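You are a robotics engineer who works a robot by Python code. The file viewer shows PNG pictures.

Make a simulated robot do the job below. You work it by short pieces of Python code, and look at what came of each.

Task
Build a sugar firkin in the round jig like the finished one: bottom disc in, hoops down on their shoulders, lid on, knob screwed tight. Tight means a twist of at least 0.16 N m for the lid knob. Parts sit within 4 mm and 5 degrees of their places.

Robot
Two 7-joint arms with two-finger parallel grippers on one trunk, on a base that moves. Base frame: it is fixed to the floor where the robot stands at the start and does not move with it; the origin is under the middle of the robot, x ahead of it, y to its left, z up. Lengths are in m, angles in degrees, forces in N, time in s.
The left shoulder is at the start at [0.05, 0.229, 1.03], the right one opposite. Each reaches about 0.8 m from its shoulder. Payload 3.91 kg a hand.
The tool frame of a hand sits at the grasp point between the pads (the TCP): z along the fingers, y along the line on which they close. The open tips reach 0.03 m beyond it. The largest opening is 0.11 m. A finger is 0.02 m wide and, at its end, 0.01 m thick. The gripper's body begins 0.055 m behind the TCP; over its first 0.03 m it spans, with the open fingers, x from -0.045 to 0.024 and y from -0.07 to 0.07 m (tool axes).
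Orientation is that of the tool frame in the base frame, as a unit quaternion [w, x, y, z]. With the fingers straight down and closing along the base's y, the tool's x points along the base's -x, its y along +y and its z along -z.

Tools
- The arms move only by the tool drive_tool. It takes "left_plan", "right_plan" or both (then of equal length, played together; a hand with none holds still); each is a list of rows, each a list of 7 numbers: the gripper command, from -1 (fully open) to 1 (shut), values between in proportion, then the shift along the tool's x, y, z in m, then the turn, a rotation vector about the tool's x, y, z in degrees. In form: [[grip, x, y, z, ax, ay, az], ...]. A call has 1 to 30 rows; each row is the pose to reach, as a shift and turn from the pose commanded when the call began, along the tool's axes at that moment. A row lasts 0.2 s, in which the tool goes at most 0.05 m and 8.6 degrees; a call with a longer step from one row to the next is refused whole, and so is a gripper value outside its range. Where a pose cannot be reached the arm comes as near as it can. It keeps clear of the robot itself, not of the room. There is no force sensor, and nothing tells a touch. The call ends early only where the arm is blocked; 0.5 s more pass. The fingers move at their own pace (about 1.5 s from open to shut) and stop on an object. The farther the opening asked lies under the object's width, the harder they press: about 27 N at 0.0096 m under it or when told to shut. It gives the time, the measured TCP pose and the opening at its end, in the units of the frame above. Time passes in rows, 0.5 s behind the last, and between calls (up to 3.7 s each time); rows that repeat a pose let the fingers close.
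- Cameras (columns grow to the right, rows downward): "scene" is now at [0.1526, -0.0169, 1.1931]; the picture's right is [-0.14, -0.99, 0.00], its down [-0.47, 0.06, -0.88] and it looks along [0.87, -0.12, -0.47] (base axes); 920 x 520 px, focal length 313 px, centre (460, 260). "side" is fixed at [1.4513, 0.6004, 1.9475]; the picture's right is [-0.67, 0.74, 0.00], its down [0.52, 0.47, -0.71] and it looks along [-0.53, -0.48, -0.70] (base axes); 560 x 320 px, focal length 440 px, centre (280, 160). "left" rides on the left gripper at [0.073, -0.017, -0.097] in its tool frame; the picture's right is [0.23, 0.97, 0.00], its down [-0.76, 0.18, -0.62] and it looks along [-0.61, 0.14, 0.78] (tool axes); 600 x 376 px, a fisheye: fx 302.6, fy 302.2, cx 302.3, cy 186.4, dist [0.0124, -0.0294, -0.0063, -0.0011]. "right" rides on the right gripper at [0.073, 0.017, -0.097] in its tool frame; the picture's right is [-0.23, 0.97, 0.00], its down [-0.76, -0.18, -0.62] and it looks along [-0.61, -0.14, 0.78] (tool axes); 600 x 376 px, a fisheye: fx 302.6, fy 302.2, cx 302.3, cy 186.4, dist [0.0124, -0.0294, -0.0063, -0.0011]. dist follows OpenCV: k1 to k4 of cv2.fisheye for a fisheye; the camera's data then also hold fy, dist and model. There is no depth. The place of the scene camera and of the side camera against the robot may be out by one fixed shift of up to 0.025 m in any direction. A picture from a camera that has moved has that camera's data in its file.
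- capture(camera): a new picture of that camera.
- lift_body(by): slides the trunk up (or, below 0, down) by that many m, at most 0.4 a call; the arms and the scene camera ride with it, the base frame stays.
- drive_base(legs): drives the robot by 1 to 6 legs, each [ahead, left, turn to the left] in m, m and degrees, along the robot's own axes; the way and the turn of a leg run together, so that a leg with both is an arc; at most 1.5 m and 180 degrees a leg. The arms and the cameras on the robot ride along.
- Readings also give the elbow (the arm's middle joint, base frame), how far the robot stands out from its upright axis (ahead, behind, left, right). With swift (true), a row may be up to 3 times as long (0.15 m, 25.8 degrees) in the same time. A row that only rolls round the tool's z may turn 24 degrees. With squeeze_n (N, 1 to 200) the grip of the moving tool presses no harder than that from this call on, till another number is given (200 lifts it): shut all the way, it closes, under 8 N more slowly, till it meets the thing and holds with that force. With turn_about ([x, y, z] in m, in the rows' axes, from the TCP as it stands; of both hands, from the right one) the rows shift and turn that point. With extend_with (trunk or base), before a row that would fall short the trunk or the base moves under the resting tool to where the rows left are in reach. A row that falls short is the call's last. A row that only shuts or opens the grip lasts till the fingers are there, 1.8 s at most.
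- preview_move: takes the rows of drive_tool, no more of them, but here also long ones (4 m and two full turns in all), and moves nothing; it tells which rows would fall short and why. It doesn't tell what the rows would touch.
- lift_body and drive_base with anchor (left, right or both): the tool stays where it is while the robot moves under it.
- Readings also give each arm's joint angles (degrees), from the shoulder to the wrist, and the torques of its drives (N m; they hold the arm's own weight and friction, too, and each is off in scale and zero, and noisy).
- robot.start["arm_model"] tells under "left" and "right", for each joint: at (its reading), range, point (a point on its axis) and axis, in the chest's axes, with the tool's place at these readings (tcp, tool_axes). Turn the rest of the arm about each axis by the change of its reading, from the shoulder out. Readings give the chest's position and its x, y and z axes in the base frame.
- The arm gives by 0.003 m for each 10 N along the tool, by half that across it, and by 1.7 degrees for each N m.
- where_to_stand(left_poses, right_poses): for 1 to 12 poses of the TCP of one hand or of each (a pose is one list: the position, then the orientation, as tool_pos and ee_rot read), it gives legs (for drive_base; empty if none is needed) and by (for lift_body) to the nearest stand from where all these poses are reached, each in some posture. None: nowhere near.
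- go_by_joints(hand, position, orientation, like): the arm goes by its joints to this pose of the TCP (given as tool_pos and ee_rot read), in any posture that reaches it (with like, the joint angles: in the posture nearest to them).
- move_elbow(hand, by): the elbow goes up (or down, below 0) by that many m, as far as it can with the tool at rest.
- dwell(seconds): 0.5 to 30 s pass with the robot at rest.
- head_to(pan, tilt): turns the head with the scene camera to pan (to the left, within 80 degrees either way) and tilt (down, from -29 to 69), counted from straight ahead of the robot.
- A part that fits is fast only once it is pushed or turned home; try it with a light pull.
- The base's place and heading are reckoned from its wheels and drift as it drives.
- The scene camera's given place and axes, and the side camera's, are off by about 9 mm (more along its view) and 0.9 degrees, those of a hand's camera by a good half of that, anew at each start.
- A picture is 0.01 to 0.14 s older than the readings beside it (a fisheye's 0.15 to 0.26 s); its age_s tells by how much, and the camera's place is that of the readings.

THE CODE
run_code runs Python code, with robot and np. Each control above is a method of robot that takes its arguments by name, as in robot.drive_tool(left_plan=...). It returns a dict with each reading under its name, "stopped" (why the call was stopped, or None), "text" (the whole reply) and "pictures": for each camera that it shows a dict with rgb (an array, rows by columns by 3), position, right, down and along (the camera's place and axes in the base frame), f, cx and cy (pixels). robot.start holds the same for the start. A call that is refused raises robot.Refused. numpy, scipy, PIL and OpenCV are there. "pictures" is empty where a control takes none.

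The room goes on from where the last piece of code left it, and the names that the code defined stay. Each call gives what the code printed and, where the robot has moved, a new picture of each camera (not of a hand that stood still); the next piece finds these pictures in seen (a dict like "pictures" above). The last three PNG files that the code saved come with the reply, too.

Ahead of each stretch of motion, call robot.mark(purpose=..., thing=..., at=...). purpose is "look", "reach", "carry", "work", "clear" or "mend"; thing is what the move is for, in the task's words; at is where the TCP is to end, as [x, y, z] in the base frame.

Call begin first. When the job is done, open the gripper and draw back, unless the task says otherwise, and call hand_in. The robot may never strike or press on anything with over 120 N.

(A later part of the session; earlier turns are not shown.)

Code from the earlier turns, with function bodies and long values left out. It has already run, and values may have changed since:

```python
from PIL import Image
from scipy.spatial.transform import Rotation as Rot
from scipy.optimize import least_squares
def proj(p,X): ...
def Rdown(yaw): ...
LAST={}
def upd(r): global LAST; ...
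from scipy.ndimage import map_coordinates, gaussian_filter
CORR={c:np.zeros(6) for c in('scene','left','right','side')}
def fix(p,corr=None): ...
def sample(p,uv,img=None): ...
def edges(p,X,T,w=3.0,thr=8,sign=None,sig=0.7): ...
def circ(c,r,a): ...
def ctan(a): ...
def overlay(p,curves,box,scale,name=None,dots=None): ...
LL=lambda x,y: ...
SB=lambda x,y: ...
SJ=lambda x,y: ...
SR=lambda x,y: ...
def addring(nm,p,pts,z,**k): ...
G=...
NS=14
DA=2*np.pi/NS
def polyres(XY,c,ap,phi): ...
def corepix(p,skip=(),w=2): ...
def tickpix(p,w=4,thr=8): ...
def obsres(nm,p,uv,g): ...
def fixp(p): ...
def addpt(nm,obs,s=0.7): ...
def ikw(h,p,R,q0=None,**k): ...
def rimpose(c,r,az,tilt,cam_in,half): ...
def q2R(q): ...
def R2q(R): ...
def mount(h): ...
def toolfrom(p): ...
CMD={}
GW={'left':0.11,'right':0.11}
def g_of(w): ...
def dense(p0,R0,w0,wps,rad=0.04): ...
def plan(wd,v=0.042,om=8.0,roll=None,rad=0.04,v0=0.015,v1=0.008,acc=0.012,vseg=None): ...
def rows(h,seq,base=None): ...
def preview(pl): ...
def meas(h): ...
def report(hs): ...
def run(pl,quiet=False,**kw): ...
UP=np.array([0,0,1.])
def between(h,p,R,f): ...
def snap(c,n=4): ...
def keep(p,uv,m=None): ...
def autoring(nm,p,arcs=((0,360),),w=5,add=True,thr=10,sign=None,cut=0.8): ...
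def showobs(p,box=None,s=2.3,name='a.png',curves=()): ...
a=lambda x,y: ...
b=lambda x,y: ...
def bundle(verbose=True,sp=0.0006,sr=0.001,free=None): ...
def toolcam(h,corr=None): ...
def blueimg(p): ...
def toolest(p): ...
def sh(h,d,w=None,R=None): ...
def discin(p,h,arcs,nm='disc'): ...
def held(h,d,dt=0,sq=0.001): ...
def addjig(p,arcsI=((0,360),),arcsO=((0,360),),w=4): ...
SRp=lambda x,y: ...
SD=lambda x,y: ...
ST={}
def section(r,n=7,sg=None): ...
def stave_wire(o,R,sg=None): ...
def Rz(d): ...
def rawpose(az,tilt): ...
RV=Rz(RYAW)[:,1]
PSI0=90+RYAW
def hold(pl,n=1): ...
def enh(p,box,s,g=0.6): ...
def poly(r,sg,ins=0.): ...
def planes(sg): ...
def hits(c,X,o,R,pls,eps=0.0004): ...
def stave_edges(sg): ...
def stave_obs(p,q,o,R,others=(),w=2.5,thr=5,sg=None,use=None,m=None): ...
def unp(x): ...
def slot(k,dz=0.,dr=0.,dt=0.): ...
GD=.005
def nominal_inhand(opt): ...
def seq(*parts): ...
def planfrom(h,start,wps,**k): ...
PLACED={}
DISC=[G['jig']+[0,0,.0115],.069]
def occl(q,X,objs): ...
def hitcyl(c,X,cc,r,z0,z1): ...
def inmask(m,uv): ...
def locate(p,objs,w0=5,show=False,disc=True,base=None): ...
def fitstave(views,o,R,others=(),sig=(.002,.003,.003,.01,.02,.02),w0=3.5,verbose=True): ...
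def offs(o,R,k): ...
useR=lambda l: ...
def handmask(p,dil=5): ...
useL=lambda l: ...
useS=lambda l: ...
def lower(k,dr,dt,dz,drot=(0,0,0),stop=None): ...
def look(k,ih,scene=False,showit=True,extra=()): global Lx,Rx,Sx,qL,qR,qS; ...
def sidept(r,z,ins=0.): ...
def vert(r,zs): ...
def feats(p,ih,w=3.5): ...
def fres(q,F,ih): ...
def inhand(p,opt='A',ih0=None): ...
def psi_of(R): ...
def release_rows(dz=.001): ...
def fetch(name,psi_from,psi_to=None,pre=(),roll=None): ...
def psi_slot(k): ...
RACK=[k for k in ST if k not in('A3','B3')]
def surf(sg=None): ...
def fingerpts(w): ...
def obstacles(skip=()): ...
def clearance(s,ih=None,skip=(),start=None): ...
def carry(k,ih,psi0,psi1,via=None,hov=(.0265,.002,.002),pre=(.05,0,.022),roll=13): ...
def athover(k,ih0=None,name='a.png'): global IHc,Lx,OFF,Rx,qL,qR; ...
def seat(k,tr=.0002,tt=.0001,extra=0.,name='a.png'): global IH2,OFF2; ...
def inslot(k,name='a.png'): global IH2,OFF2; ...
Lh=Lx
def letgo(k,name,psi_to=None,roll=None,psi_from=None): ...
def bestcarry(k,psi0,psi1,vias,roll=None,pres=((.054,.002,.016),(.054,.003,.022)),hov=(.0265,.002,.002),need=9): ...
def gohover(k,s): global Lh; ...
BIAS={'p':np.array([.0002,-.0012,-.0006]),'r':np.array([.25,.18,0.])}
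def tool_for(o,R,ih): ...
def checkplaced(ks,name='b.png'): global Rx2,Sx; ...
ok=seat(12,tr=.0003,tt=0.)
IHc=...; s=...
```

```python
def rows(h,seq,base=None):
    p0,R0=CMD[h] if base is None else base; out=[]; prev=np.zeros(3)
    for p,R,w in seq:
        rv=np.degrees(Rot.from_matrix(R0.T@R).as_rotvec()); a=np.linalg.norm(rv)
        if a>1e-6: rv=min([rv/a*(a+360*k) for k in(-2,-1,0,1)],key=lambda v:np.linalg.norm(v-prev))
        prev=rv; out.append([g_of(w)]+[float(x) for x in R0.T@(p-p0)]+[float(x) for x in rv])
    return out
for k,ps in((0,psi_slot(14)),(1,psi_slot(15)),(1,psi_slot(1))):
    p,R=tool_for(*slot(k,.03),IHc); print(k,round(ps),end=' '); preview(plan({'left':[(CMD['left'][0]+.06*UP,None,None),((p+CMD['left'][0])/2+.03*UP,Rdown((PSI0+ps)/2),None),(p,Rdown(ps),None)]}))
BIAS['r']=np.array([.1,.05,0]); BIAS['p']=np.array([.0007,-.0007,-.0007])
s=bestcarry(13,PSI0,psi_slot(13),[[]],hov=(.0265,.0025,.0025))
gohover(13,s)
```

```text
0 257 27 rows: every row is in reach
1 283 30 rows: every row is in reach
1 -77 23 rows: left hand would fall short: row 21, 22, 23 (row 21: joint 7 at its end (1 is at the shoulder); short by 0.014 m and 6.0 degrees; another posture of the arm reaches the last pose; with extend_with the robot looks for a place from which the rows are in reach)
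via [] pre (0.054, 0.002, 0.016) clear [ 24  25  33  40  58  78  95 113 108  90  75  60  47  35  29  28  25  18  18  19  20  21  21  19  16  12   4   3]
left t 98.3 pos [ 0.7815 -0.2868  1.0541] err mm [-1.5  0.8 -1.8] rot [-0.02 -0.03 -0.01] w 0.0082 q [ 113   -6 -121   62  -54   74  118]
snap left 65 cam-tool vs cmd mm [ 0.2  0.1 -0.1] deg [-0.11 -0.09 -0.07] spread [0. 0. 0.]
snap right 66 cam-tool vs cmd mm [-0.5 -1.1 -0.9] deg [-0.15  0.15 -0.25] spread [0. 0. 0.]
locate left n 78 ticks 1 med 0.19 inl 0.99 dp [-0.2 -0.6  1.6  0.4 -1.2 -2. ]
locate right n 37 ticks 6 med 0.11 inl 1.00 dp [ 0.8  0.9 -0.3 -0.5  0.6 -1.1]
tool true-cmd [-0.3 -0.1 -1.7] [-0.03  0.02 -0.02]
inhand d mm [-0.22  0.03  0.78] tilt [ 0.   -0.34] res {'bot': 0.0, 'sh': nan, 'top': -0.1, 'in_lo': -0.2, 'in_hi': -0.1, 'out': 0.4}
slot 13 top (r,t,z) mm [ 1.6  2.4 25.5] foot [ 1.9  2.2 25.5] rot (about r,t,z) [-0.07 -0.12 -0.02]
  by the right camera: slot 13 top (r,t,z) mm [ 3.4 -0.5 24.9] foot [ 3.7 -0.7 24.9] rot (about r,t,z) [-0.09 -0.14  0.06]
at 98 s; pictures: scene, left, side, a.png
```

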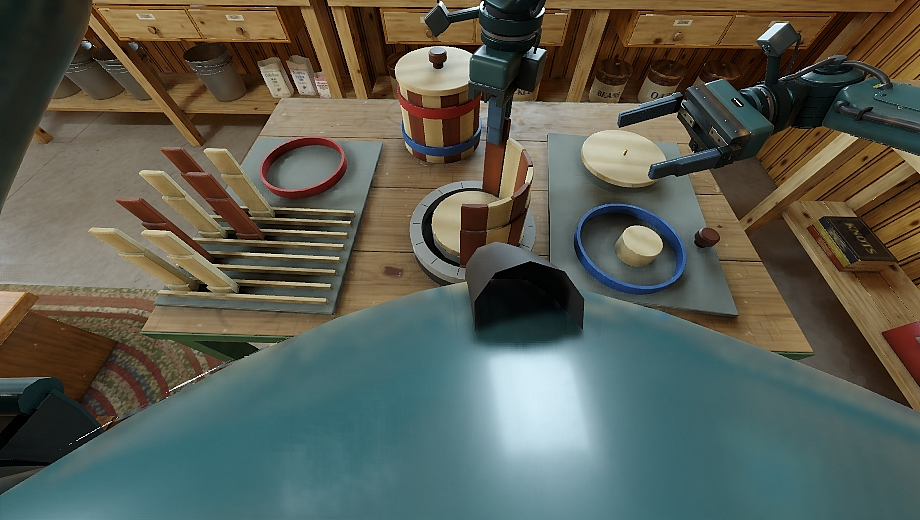

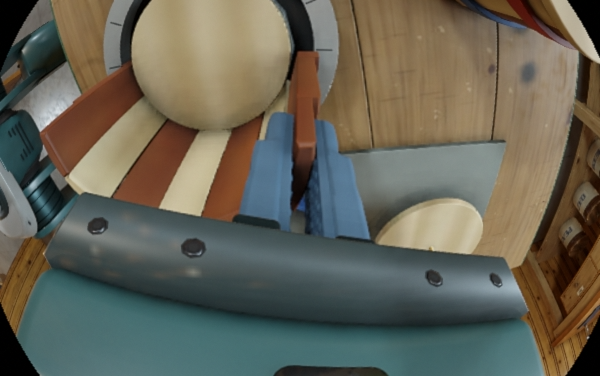

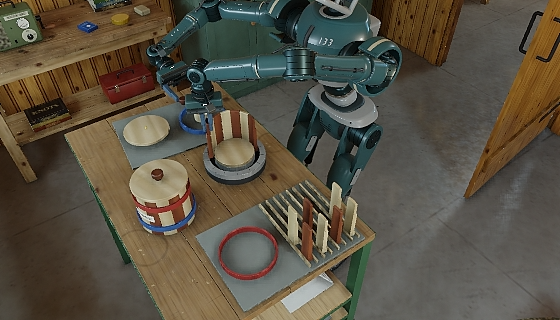

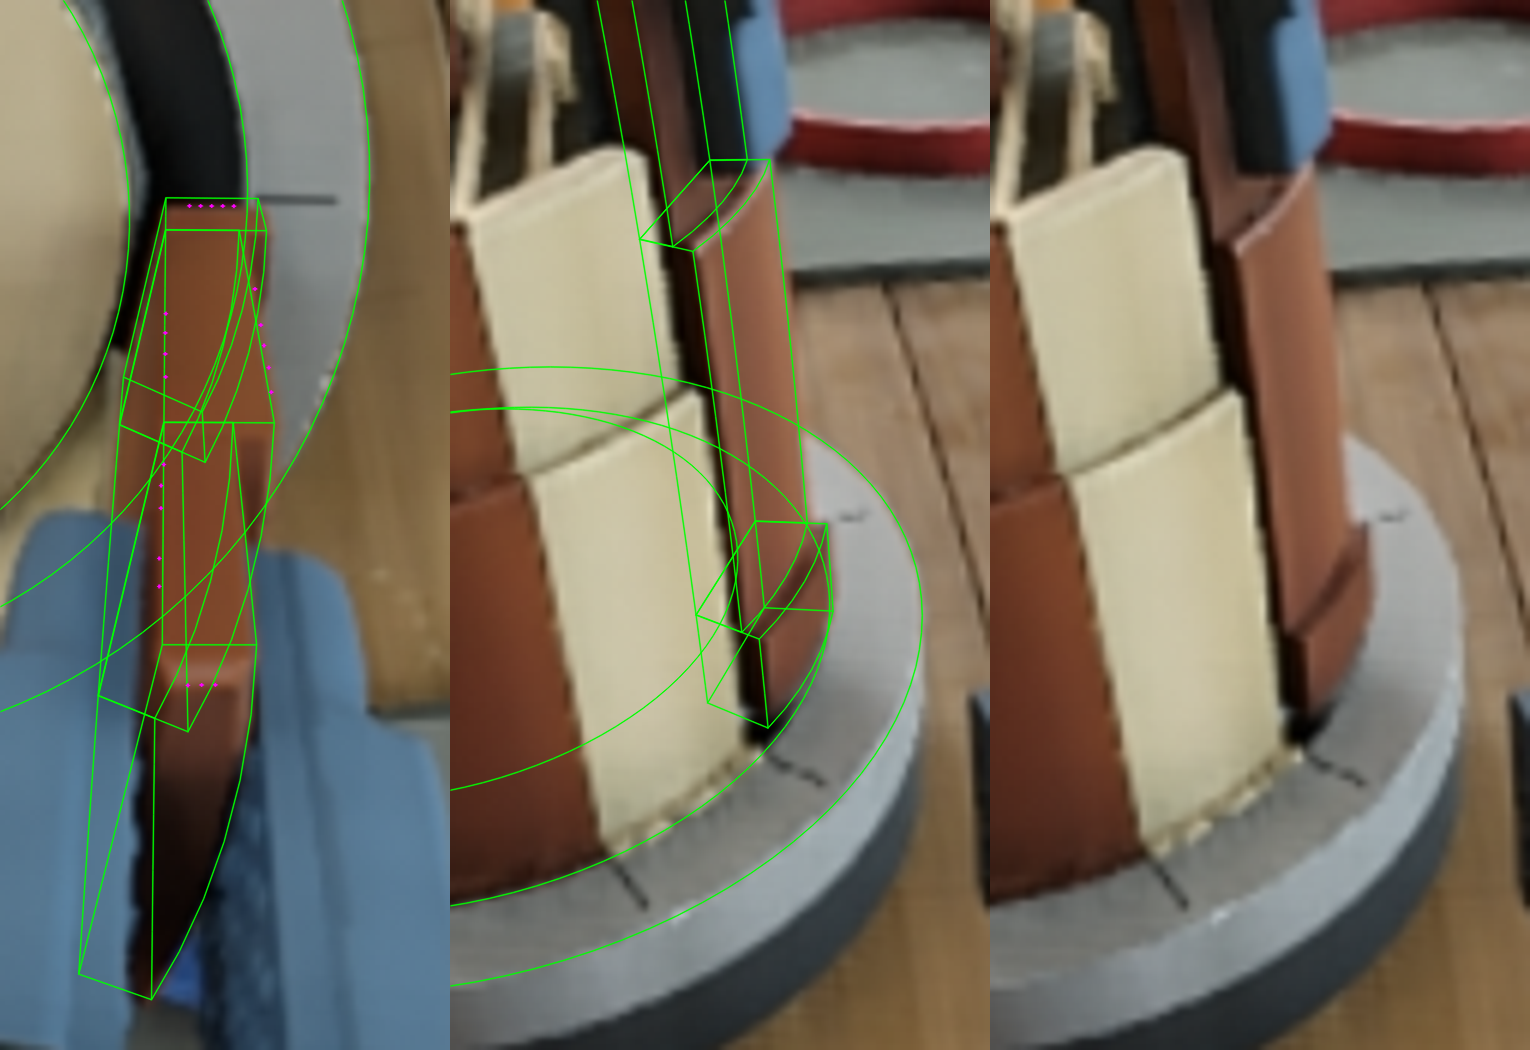

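```python
def locate(p,objs,w0=5,disc=True,base=None,quiet=False):
    m=handmask(p,3); a=np.radians(np.arange(0,360,1.5)); j=G['jig']; dp=np.zeros(6) if base is None else base.copy()
    im=gaussian_filter(p['rgb'].astype(float),(.6,.6,0))
    kk=np.round((a-G['phi'][0])/DA).astype(int)%14; fr=np.abs(((a-G['phi'][0])/DA+.5)%1-.5)
    taken=set(int(round((np.arctan2(R[1,0],R[0,0])-G['phi'][0])/DA))%14 for o,R in objs)
    for it,w in enumerate((w0,2.5,1.5,1.5)):
        q=fix(p,CORR[p['cam']]+dp); XS=[];UV=[];NN=[];WW=[]
        rings=[(j,G['jigr'][0],None),(j,G['jigr'][1],-1)]+([(DISC[0],DISC[1],1)] if disc else [])
        for ii,(c,r,sg_) in enumerate(rings):
            X=circ(c,r,a); uv,n,ok=edges(q,X,ctan(a),w,10,sg_); ok&=occl(q,X if ii<2 else circ(c,r-.002,a),objs)&~inmask(m,uv)
            facing=((q['position']-X)[:,:2]*(X-c)[:,:2]).sum(1)/r/np.linalg.norm(q['position']-X,axis=1)
            if ii!=1: ok&=facing<(.15 if ii==0 else .05)
            if ii==1: ok&=~hitcyl(q['position'],X,DISC[0],.074,j[2],j[2]+.013)&~np.isin(kk,list(taken))
            if ii==2: ok&=~np.isin(kk,list(taken))|((kk%2==1)&(fr<.35)&np.isin(kk,list(PLACED)))
            XS.append(X[ok]);UV.append(uv[ok]);NN.append(n[ok]);WW.append(np.full(ok.sum(),(.75,.6,1.1)[ii]))
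        nt=0
        if it>0:
            for k in range(NS):
                ak=G['phi'][0]+(k+.5)*DA; nr=np.array([np.cos(ak),np.sin(ak),0]); tt=np.array([-np.sin(ak),np.cos(ak),0])
                Xl=j+np.linspace(.0925,.1015,10)[:,None]*nr; ul=proj(q,Xl); d=ul[-1]-ul[0]; d/=np.linalg.norm(d); n=np.array([d[1],-d[0]])
                v=occl(q,Xl+.0025*tt,objs)&occl(q,Xl-.0025*tt,objs)&~inmask(m,ul)&(ul[:,0]>5)&(ul[:,0]<m.shape[1]-5)&(ul[:,1]>5)
                if v.sum()<4: continue
                ul=ul[v]; X0=Xl[v].mean(0); u0=ul.mean(0)
                s=np.linspace(-3.5,3.5,71); pr=sample(q,ul[:,None]+s[None,:,None]*n,im).mean((0,2)); b=np.linspace(pr[:6].mean(),pr[-6:].mean(),71); dd=b-pr
                if dd.max()<6 or abs(b[0]-b[-1])>25 or not 8<dd.argmax()<62: continue
                ww=np.maximum(dd-.4*dd.max(),0); XS.append(X0[None]);UV.append((u0+n*(ww@s/ww.sum()))[None]);NN.append(n[None]);WW.append([.15]); nt+=1
        X,uv,n,ww=map(np.concatenate,(XS,UV,NN,WW))
        f=lambda x:np.r_[((proj(fix(p,CORR[p['cam']]+x),X)-uv)*n).sum(1)/ww,(x-(0 if base is None else base))/([.001]*3+[.002]*3)]
        s=least_squares(f,dp,loss='cauchy',f_scale=2.5 if it==0 else 1.2,x_scale=.001); dp=s.x
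    p['dp']=dp; r=np.abs(s.fun[:-6]*ww)
    if not quiet: print('locate',p['cam'],'n',len(X),'ticks',nt,'med %.2f'%np.median(r),'inl %.2f'%(r<.6).mean(),'dp',np.round(dp*1e3,1))
    p['dots']=uv
    return fixp(p)
t,R=toolest(Lx); qL=locate(Lx,[(t+R@IHc[0],R@IHc[1])]+list(PLACED.values())); t,R=toolest(Lx); OFF=offs(t+R@IHc[0],R@IHc[1],13)
overlay(qL,[],(90,0,360,170),4,'c.png',dots=Lx['dots'])
assert abs(OFF[1][1]-.0022)<.0007 and abs(OFF[1][0]-.0019)<.0007
ok=seat(13,tr=.0003,tt=0.); print(ok)
if ok:
    letgo(13,'A1'); checkplaced([13]); Lg=snap('left',6); IHc=inhand(Lg)
```

```text
locate left n 174 ticks 2 med 0.25 inl 0.90 dp [-0.2 -0.4  1.4 -0.5 -1.4 -0.9]
slot 13 top (r,t,z) mm [ 1.6  2.3 25.9] foot [ 2.   2.  25.9] rot (about r,t,z) [-0.11 -0.16 -0.07]
left t 100.1 pos [ 0.781  -0.2889  1.0303] err mm [ 0.5 -0.7  0.3] rot [ 0.14  0.18 -0.01] w 0.0082 q [ 110   -6 -122   63  -55   72  118]
snap left 67 cam-tool vs cmd mm [ 0.2 -0.5 -0.7] deg [-0.02  0.14 -0.03] spread [0. 0. 0.]
snap right 68 cam-tool vs cmd mm [-0.6 -1.1 -0.9] deg [-0.16  0.14 -0.25] spread [0. 0. 0.]
locate left n 173 ticks 2 med 0.16 inl 0.94 dp [ 0.5  1.1 -1.9 -0.8 -3.5 -0.3]
locate right n 88 ticks 7 med 0.17 inl 0.95 dp [ 0.8  0.8 -0.4 -0.4  0.4 -1.2]
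tool true-cmd [ 0.4 -0.3  1.5] [ 0.01  0.31 -0.15]
slip px {'bot': 0.1, 'sh': 0.1, 'top': -0.0, 'in_lo': 0.3, 'in_hi': -0.8, 'out': 0.1}
slot 13 top (r,t,z) mm [0.7 0.6 2.9] foot [0.3 0.1 2.9] rot (about r,t,z) [-0.21  0.13 -0.15]
False
at 100 s; pictures: scene, left, side, c.png, a.png
```

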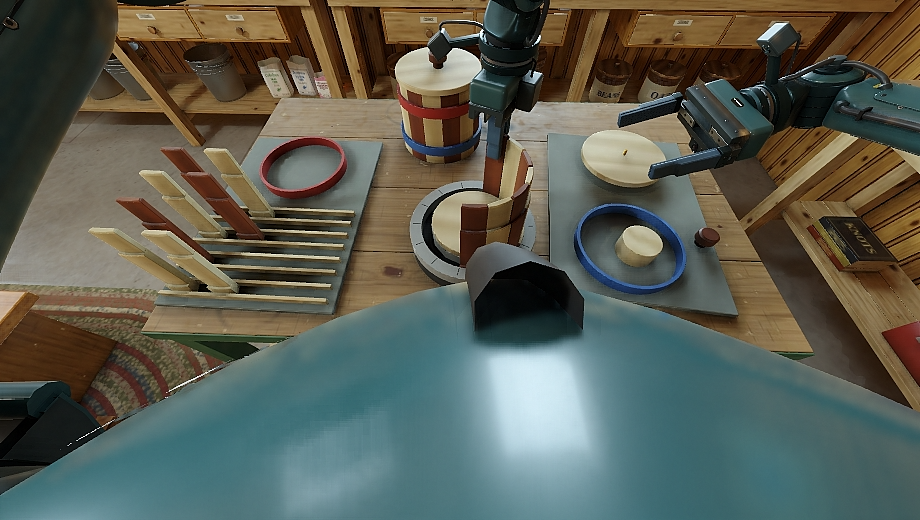

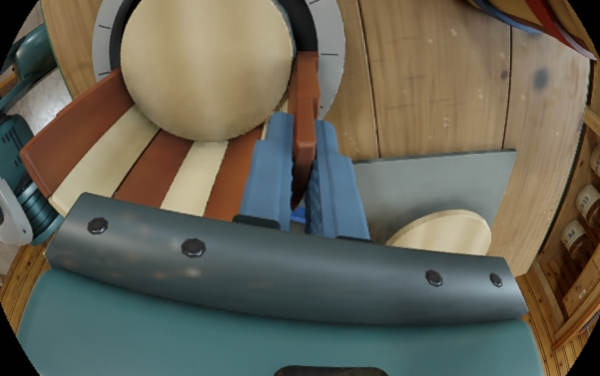

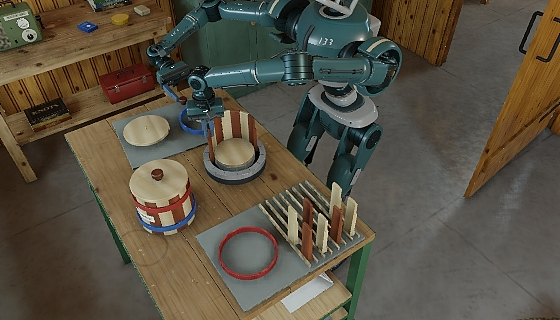

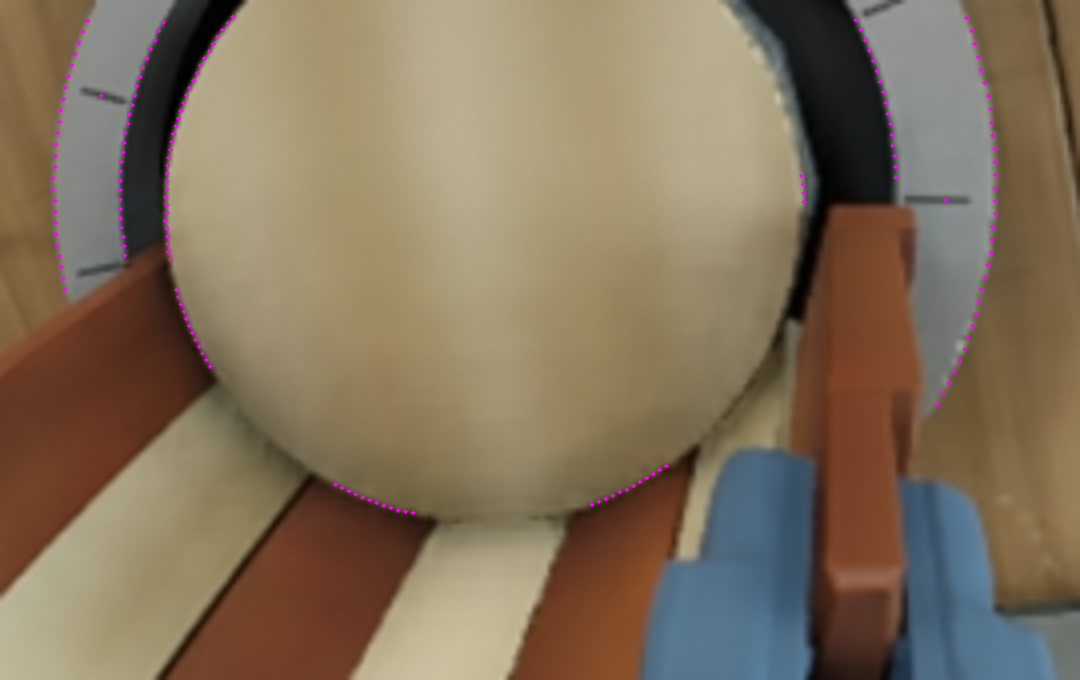

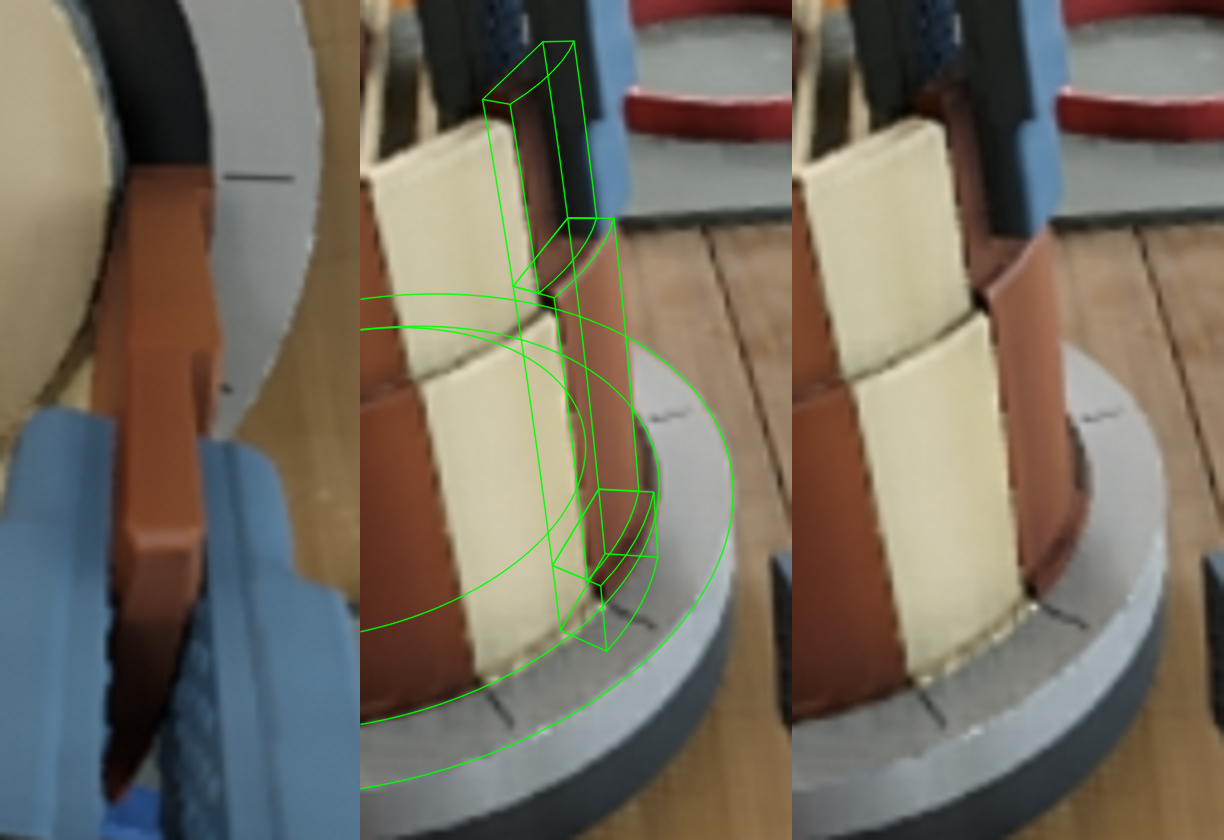

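```python
def locate(p,objs,w0=5,disc=True,base=None,quiet=False):
    m=handmask(p,3); a=np.radians(np.arange(0,360,1.5)); j=G['jig']; x=np.zeros(8)
    im=gaussian_filter(p['rgb'].astype(float),(.6,.6,0))
    kk=np.round((a-G['phi'][0])/DA).astype(int)%14; fr=np.abs(((a-G['phi'][0])/DA+.5)%1-.5)
    taken=set(int(round((np.arctan2(R[1,0],R[0,0])-G['phi'][0])/DA))%14 for o,R in objs)
    for it,w in enumerate((w0,2.5,1.5,1.5)):
        q=fix(p,CORR[p['cam']]+x[:6]); XS=[];UV=[];NN=[];WW=[];ID=[]; dd_=np.r_[x[6:],0]
        rings=[(j,G['jigr'][0],None),(j,G['jigr'][1],-1)]+([(DISC[0]+dd_,DISC[1],1)] if disc else [])
        for ii,(c,r,sg_) in enumerate(rings):
            X=circ(c,r,a); uv,n,ok=edges(q,X,ctan(a),w,10,sg_); ok&=occl(q,X if ii<2 else circ(c,r-.002,a),objs)&~inmask(m,uv)
            facing=((q['position']-X)[:,:2]*(X-c)[:,:2]).sum(1)/r/np.linalg.norm(q['position']-X,axis=1)
            if ii!=1: ok&=facing<(.15 if ii==0 else .05)
            if ii==1: ok&=~hitcyl(q['position'],X,DISC[0],.074,j[2],j[2]+.013)&~np.isin(kk,list(taken))
            if ii==2: ok&=~np.isin(kk,list(taken))|((kk%2==1)&(fr<.35)&np.isin(kk,list(PLACED)))
            XS.append(X[ok]-dd_*(ii==2));UV.append(uv[ok]);NN.append(n[ok]);WW.append(np.full(ok.sum(),(.75,.6,1.1)[ii])); ID.append(np.full(ok.sum(),ii==2))
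        nt=0
        if it>0:
            for k in range(NS):
                ak=G['phi'][0]+(k+.5)*DA; nr=np.array([np.cos(ak),np.sin(ak),0]); tt=np.array([-np.sin(ak),np.cos(ak),0])
                Xl=j+np.linspace(.0925,.1015,10)[:,None]*nr; ul=proj(q,Xl); d=ul[-1]-ul[0]; d/=np.linalg.norm(d); n=np.array([d[1],-d[0]])
                v=occl(q,Xl+.001*tt,objs)&occl(q,Xl-.001*tt,objs)&~inmask(m,ul)&(ul[:,0]>5)&(ul[:,0]<m.shape[1]-5)&(ul[:,1]>3)
                if v.sum()<4: continue
                ul=ul[v]; X0=Xl[v].mean(0); u0=ul.mean(0)
                s=np.linspace(-3.5,3.5,71); pr=sample(q,ul[:,None]+s[None,:,None]*n,im).mean((0,2)); b=np.linspace(pr[:6].mean(),pr[-6:].mean(),71); dd=b-pr
                if dd.max()<6 or abs(b[0]-b[-1])>25 or not 8<dd.argmax()<62: continue
                ww=np.maximum(dd-.4*dd.max(),0); XS.append(X0[None]);UV.append((u0+n*(ww@s/ww.sum()))[None]);NN.append(n[None]);WW.append([.15]);ID.append([False]); nt+=1
        X,uv,n,ww,idd=map(np.concatenate,(XS,UV,NN,WW,ID))
        f=lambda x:np.r_[((proj(fix(p,CORR[p['cam']]+x[:6]),X+np.outer(idd,np.r_[x[6:],0]))-uv)*n).sum(1)/ww,x/([.001]*3+[.002]*3+[.0005]*2)]
        s=least_squares(f,x,loss='cauchy',f_scale=2.5 if it==0 else 1.5,x_scale=.001); x=s.x
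    p['dp']=x[:6]; p['ddisc']=x[6:]; r=np.abs(s.fun[:-8]*ww)
    if not quiet: print('locate',p['cam'],'n',len(X),'ticks',nt,'med %.2f'%np.median(r),'inl %.2f'%(r<.6).mean(),'dp',np.round(x[:6]*1e3,1),'disc off',np.round((DISC[0][:2]+x[6:]-j[:2])*1e3,1))
    p['dots']=uv
    return fixp(p)
t,R=toolest(Lx); qL=locate(Lx,[(t+R@IHc[0],R@IHc[1])]+list(PLACED.values())); t,R=toolest(Lx); OFF2=offs(t+R@IHc[0],R@IHc[1],13)
letgo(13,'A1'); checkplaced([13]); Lg=snap('left',6); IHc=inhand(Lg)
s=bestcarry(0,PSI0,psi_slot(14),[[],[(0.79,-0.12)]],hov=(.0265,.0025,.0025)); r=preview({'left':s})
```

```text
locate left n 173 ticks 3 med 0.12 inl 0.98 dp [ 0.3  1.2 -1.9 -0.  -2.8 -0.3] disc off [0.3 0.4]
slot 13 top (r,t,z) mm [0.6 0.6 2.9] foot [0.3 0.1 2.9] rot (about r,t,z) [-0.17  0.11 -0.12]
fetch clearance [  9  10  20  31  42  61  83 100 101 107 118 133 151 135 117 100  85  74  69  68  66  50  42  42  41  41  40]
left t 106.7 pos [0.6928 0.168  1.0119] err mm [-0.9 -1.3 -0.1] rot [ 0.18  0.14 -0.01] w 0.0082 q [ 119   85 -122  120  -89   87  -60]
snap right 69 cam-tool vs cmd mm [-0.5 -1.2 -0.9] deg [-0.15  0.15 -0.25] spread [0. 0. 0.]
locate right n 92 ticks 7 med 0.15 inl 0.96 dp [ 0.5  0.6  0.3 -0.4  1.5 -0.1] disc off [0. 0.]
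locate scene n 334 ticks 9 med 0.10 inl 0.98 dp [-0.5  0.  -0.2 -0.3  0.8 -0.4] disc off [0.1 0.3]
slot 13 top (r,t,z) mm [ 1.1 -0.8  0.7] foot [ 1.  -0.2  0.7] rot (about r,t,z) [ 0.22  0.04 -0.8 ]
snap left 71 cam-tool vs cmd mm [ 0.5 -0.4  0. ] deg [ 0.26  0.15 -0.08] spread [0. 0. 0.]
inhand d mm [0.44 0.   0.54] tilt [ 0.01 -0.15] res {'bot': 0.0, 'sh': -0.1, 'top': 0.0, 'in_lo': -0.5, 'in_hi': -0.1, 'out': 1.5}
via [] pre (0.054, 0.003, 0.022) clear [ 30  32  48  79 102 116 126 138 136 120 105  92  79  67  55  45  37  30  29  27  20  19  20  21  21  22  22  20  14   4   3]
31 rows: every row is in reach
at 107 s; pictures: scene, left, side, b.png
```

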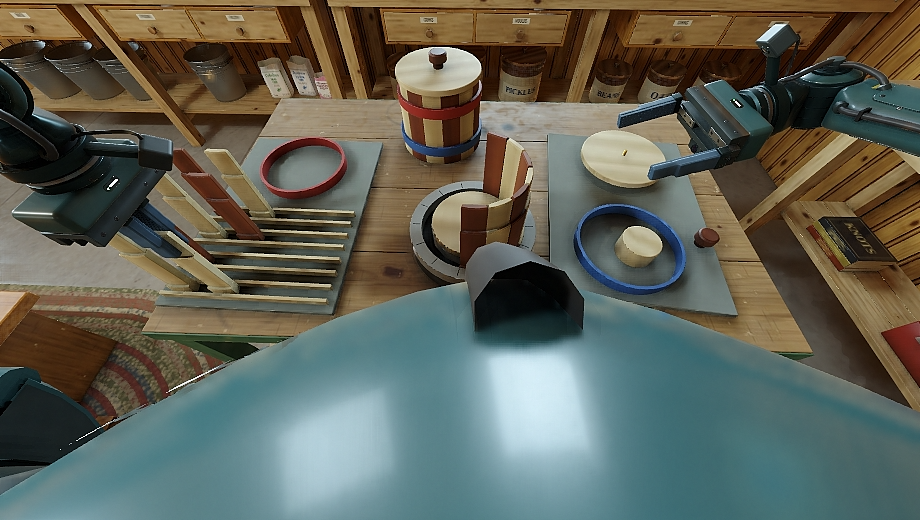

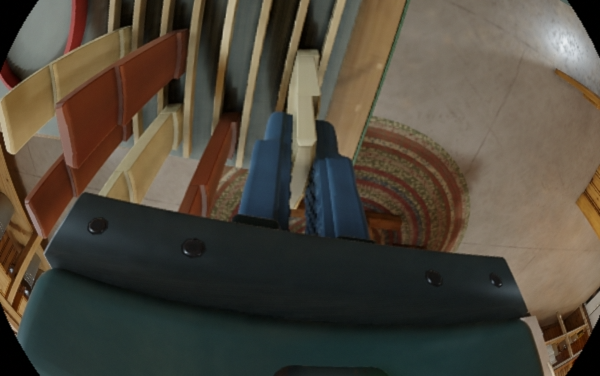

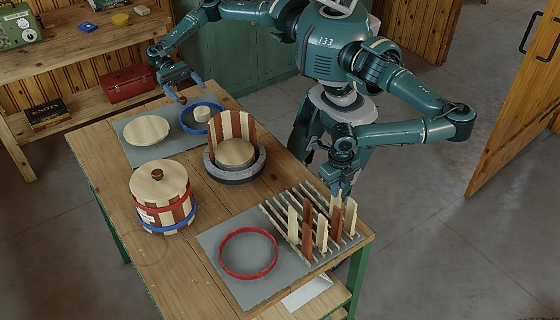

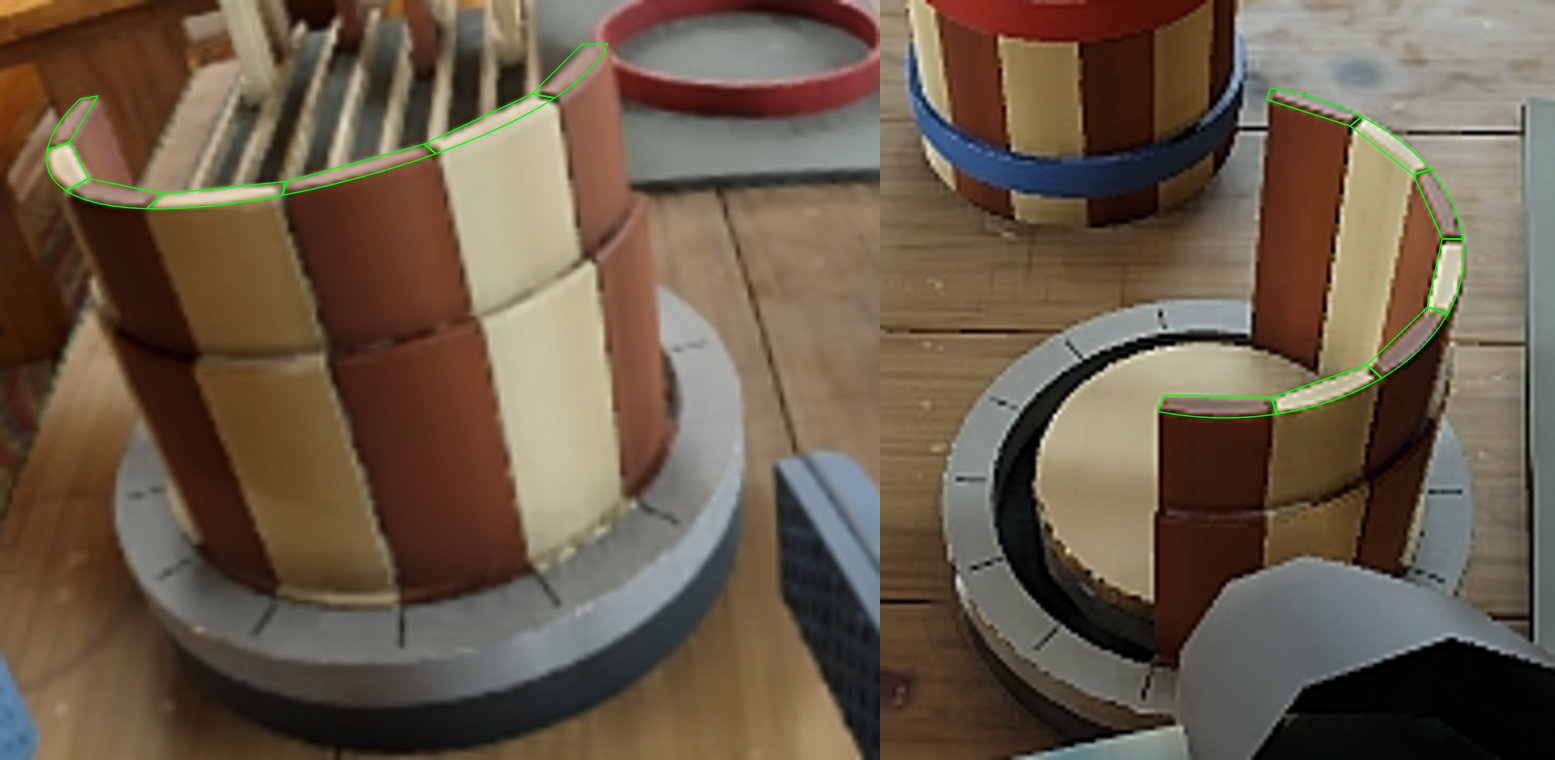

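```python
DISC[0]=DISC[0]+[.0002,.0003,0]
def carry(k,ih,psi0,psi1,via=None,hov=(.0265,.002,.002),pre=(.05,0,.022),roll=None):
    g=CMD['left'][0].copy(); ph,Rh=tool_for(*slot(k,*hov),ih); pp,_=tool_for(*slot(k,*pre),ih)
    v=(g-ST['A3'])@RV; ex=g+.06*UP-RV*min(v+.05,.11)
    pts=[g+.03*UP,ex]+([] if via is None else [np.r_[x,pp[2]+.004] for x in via])+[pp]
    d=np.r_[0,np.cumsum([np.linalg.norm(pts[i+1]-pts[i]) for i in range(len(pts)-1)])]; d/=d[-1]
    wps=[(p,Rdown(psi0+(psi1-psi0)*f),0.) for p,f in zip(pts,d)]+[(ph,Rh,0.)]
    rad=[.018]+[.08]*(len(pts)-2)+[.016]
    return plan({'left':wps},v=.04,om=8.4,v0=.008,v1=.004,acc=.009,rad=rad,vseg=[.04]*len(pts)+[.014])['left']
def gohover(k,s):
    global Lh
    robot.mark(purpose='carry',thing='stave',at=[float(x) for x in s[-1][0]])
    if len(s)<=28: run(hold({'left':s},2))
    elif len(s)<=30: run({'left':s},quiet=True); upd(robot.dwell(seconds=.5)); report(['left'])
    else: run({'left':s[:-3]},quiet=True); run(hold({'left':s[-3:]},2))
    athover(k); Lh=Lx
s=bestcarry(0,PSI0,psi_slot(14),[[],[(0.79,-0.12)]],hov=(.0265,.0025,.0025)); r=preview({'left':s})
if 'every row' in r['text']: gohover(0,s)
```

```text
via [] pre (0.054, 0.003, 0.022) clear [ 30  31  40  55  74  94 102 111 120 127 125 109  93  78  62  46  34  30  28  21  21  21  22  22  20  13   4   3]
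28 rows: every row is in reach
left t 112.8 pos [ 0.796  -0.2576  1.0548] err mm [-0.5 -1.  -0.8] rot [-0.06 -0.07 -0.07] w 0.0082 q [ 111    0 -119   65  -58   75  142]
snap left 72 cam-tool vs cmd mm [ 0.8 -0.6 -0.3] deg [-0.13 -0.11  0.02] spread [0. 0. 0.]
snap right 73 cam-tool vs cmd mm [-0.5 -1.1 -0.9] deg [-0.15  0.15 -0.25] spread [0. 0. 0.]
locate left n 135 ticks 2 med 0.23 inl 0.91 dp [-0.1 -0.6  0.7  0.2 -3.1  1.4] disc off [-0.1  0.7]
locate right n 67 ticks 7 med 0.11 inl 0.96 dp [ 0.9  0.7  0.2 -0.9  0.3 -1.9] disc off [0.2 0.3]
tool true-cmd [ 0.4 -0.5 -1.2] [-0.12 -0.02 -0.15]
inhand d mm [ 0.5  -0.15  0.41] tilt [0.02 0.06] res {'bot': -0.1, 'sh': 0.2, 'top': -0.1, 'in_lo': 0.2, 'in_hi': 0.1, 'out': -0.1}
slot 0 top (r,t,z) mm [ 2.   2.7 26.1] foot [ 2.2  2.7 26.1] rot (about r,t,z) [ 0.01 -0.1  -0.15]
  by the right camera: slot 0 top (r,t,z) mm [ 2.5  2.5 25.9] foot [ 2.6  2.5 25.9] rot (about r,t,z) [ 0.01 -0.04 -0.11]
at 113 s; pictures: scene, left, side, a.png
```

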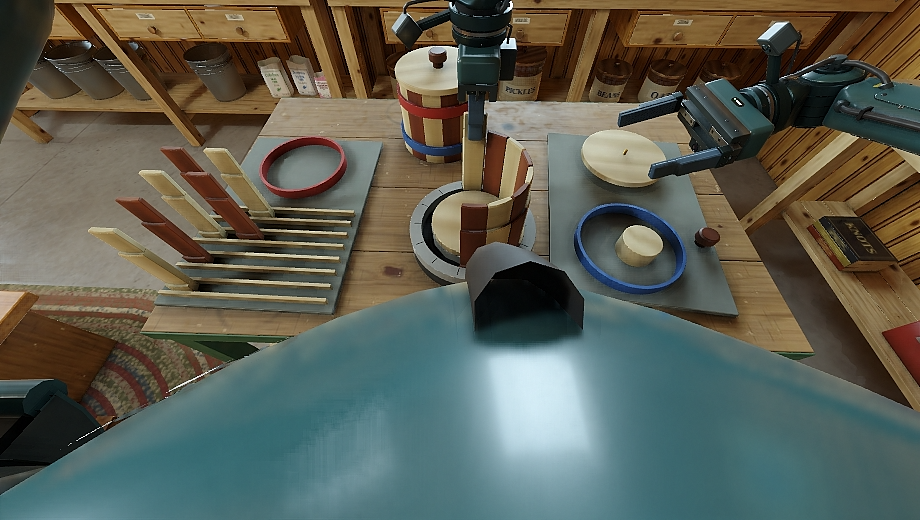

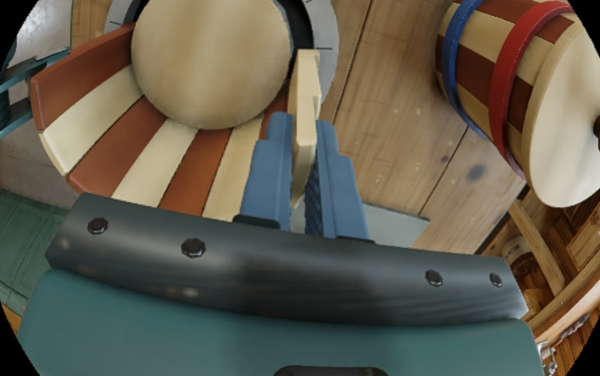

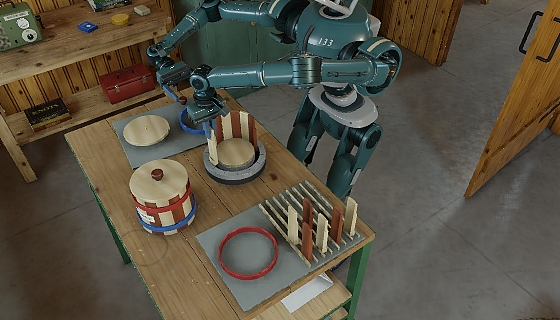

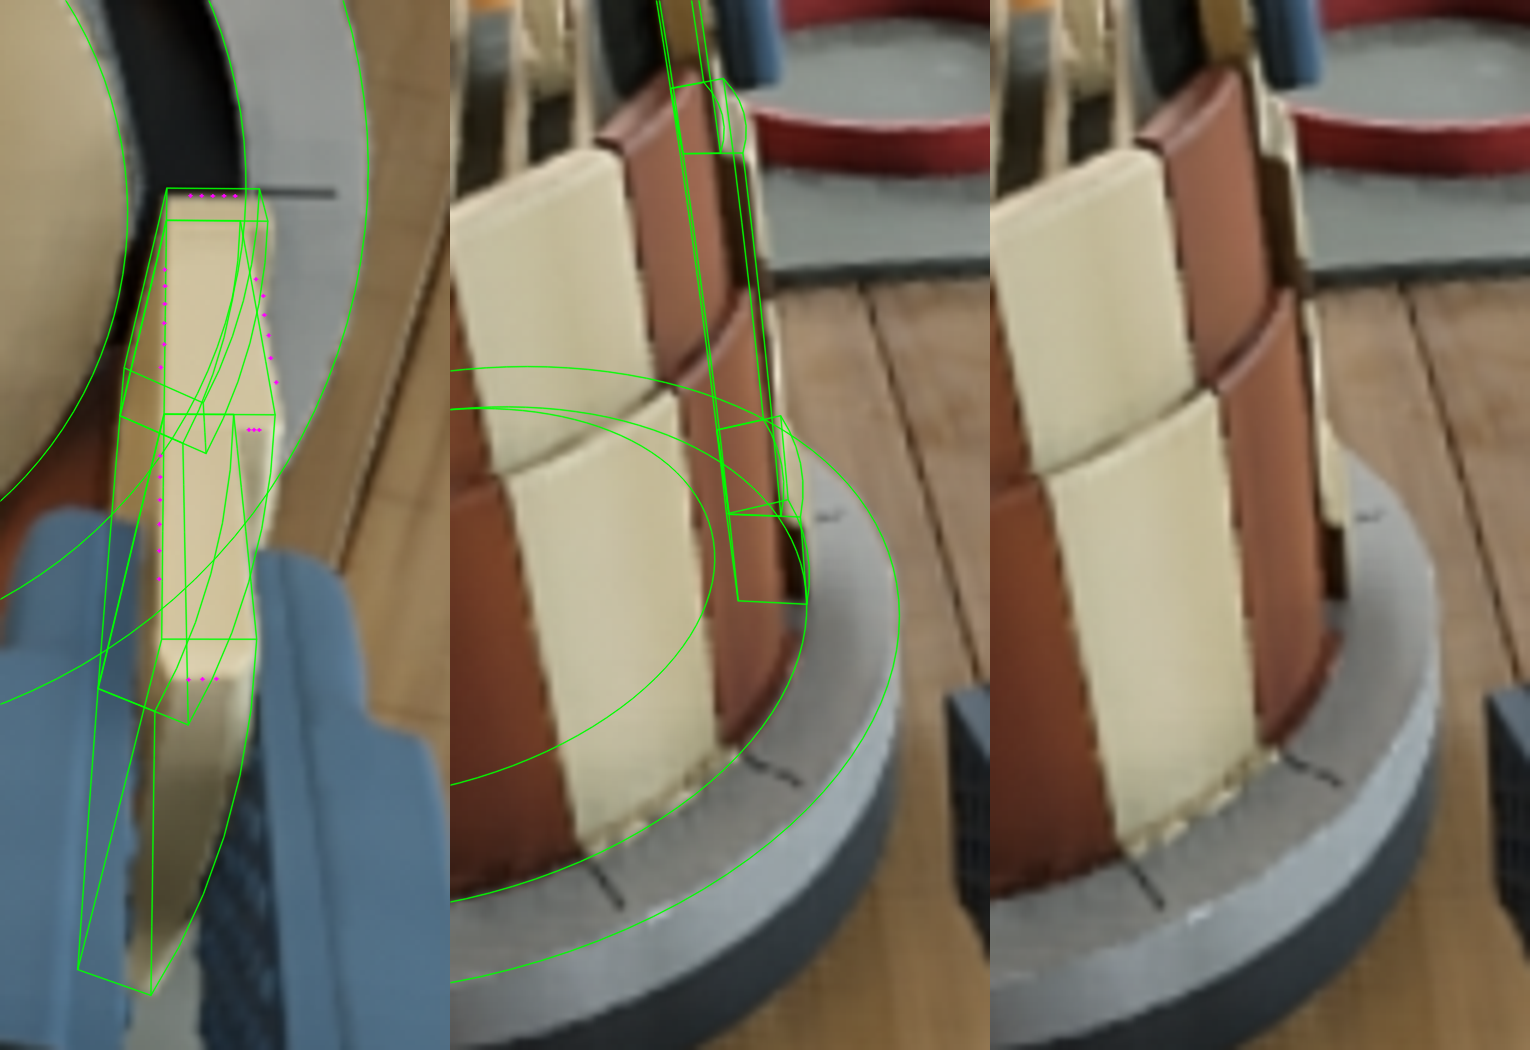

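```python
def fetch(name,psi_from,psi_to=None,pre=(),roll=None):
    psi_to=PSI0 if psi_to is None else psi_to
    g=ST[name]-GD*UP; st=pre[-1] if pre else (CMD['left'][0],CMD['left'][1],GW['left']); p0=st[0]
    top=np.r_[p0[:2],1.085]; ab=np.r_[g[:2],1.075]; mid=(top+ab)/2+.008*UP
    wps=[(top,Rdown(psi_from),.024),(mid,Rdown((psi_from+psi_to)/2),.028),(ab,Rdown(psi_to),.028),(g,Rdown(psi_to),.026)]
    s=planfrom('left',st,wps,v=.042,om=8.4,v0=.012,v1=.004,acc=.011,rad=[.016,.1,.022])
    return list(pre)+s+[(g,Rdown(psi_to),.026),(g,Rdown(psi_to),0.)]
def letgo(k,name,psi_to=None,psi_from=None):
    top,foot,rv=OFF2; s_,Rs=slot(k); p,R=CMD['left']; tc=-.6*(.5*foot[1]+.5*top[1]); tc=tc if abs(tc)>.0003 else 0
    p=p+Rs@[0,tc,-np.clip(foot[2],0,.002)]; pre=[(p,R,0.),(p,R,.022)]
    s=fetch(name,psi_slot(k) if psi_from is None else psi_from,psi_to,pre=pre); RACK.remove(name)
    c=clearance(s[2:],skip=(k,),start=s[1]); print('fetch clearance',c.min(),len(s)); assert c.min()>=5
    if len(s)>30:
        robot.mark(purpose='clear',thing='stave',at=[float(x) for x in p]); run({'left':s[:2]},quiet=True); s=s[2:]
    robot.mark(purpose='reach',thing='stave',at=[float(x) for x in s[-1][0]])
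    if len(s)>30: run({'left':s[:-6]},quiet=True); s=s[-6:]
    run({'left':s}); PLACED[k]=slot(k)
    assert .007<LAST['left_width']<.0095
def fine(): return abs(OFF2[1][0])<.002 and abs(OFF2[1][1])<.002 and OFF2[1][2]<.0035
def inslot(k,name='a.png'):
    global OFF2,IH2
    t,R=look(k,IHc); q,F=feats(Lx,IHc); r=fres(q,F,IHc); q,F=feats(Lh,IHc); r0=fres(q,F,IHc); slip={k_:round(r[k_]-r0[k_],1) for k_ in r}; print('slip px',slip)
    o=t+R@IHc[0]; Rs=R@IHc[1]; OFF2=offs(o,Rs,k); Sx=snap('scene',2)
    Image.fromarray(np.hstack([overlay(qL,[],(235,0,365,210),4),overlay(Sx,[],(405,100,545,292),4.375)])).save(name)
    return abs(slip['top'])<.6 and not abs(slip['sh'])>.9 and fine()
ok=seat(0,tr=.0003,tt=0.); print(ok)
if ok:
    letgo(0,'C1',psi_from=psi_slot(14)); checkplaced([0]); Lg=snap('left',6); IHc=inhand(Lg)
    s=bestcarry(1,PSI0,psi_slot(15),[[]],hov=(.0265,.0025,.0025)); r=preview({'left':s})
```

```text
left t 114.6 pos [ 0.7942 -0.2595  1.0292] err mm [ 0.1 -0.7 -0.3] rot [ 0.1  -0.08 -0.07] w 0.0082 q [ 109    0 -120   66  -59   72  143]
snap left 74 cam-tool vs cmd mm [ 0.3 -0.5 -0. ] deg [-0.05 -0.   -0.22] spread [0. 0. 0.]
snap right 75 cam-tool vs cmd mm [-0.5 -1.2 -0.9] deg [-0.15  0.15 -0.25] spread [0. 0. 0.]
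locate left n 130 ticks 2 med 0.19 inl 0.95 dp [ 0.3  0.1 -0.3  0.1 -2.3 -0. ] disc off [0.  0.6]
locate right n 74 ticks 7 med 0.13 inl 0.95 dp [ 0.8  0.7 -0.1 -0.7  0.5 -1.8] disc off [0.2 0.3]
tool true-cmd [ 0.3 -0.3  0.3] [-0.05  0.1  -0.3 ]
slip px {'bot': 0.1, 'sh': -0.0, 'top': -0.0, 'in_lo': 0.3, 'in_hi': 0.0, 'out': 0.0}
slot 0 top (r,t,z) mm [0.  0.1 1.5] foot [-0.   0.3  1.5] rot (about r,t,z) [ 0.05  0.02 -0.3 ]
True
fetch clearance 9 31
left t 121.8 pos [0.7944 0.1443 1.0119] err mm [ 0.1 -1.  -0.1] rot [-0.07  0.09  0.24] w 0.008 q [ 108   67 -114   98  -84   82  -64]
snap right 77 cam-tool vs cmd mm [-0.5 -1.2 -0.9] deg [-0.15  0.15 -0.25] spread [0. 0. 0.]
locate right n 77 ticks 7 med 0.12 inl 0.96 dp [ 0.6  0.4  0.9 -0.6  1.3 -0.7] disc off [0.2 0.3]
locate scene n 285 ticks 7 med 0.08 inl 0.98 dp [-0.3  0.1 -0.1 -0.1  0.5  0.6] disc off [0.1 0.4]
slot 0 top (r,t,z) mm [ 2.1  0.3 -0.3] foot [ 2.2 -1.6 -0.3] rot (about r,t,z) [-0.72 -0.03 -0.01]
snap left 79 cam-tool vs cmd mm [ 0.7 -0.1  0.5] deg [0.13 0.14 0.14] spread [0. 0. 0.]
inhand d mm [ 0.95 -0.17  0.99] tilt [-0.01 -0.13] res {'bot': 0.0, 'sh': 0.1, 'top': -0.1, 'in_lo': nan, 'in_hi': 0.3, 'out': -0.2}
via [] pre (0.054, 0.003, 0.022) clear [ 25  26  32  34  36  42  49  59  70  82  95 105 114 115 101  87  74  61  50  40  34  31  31  32  26  24  23  21  14   4   3]
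31 rows: every row is in reach
at 122 s; pictures: scene, left, side, a.png, b.png
```

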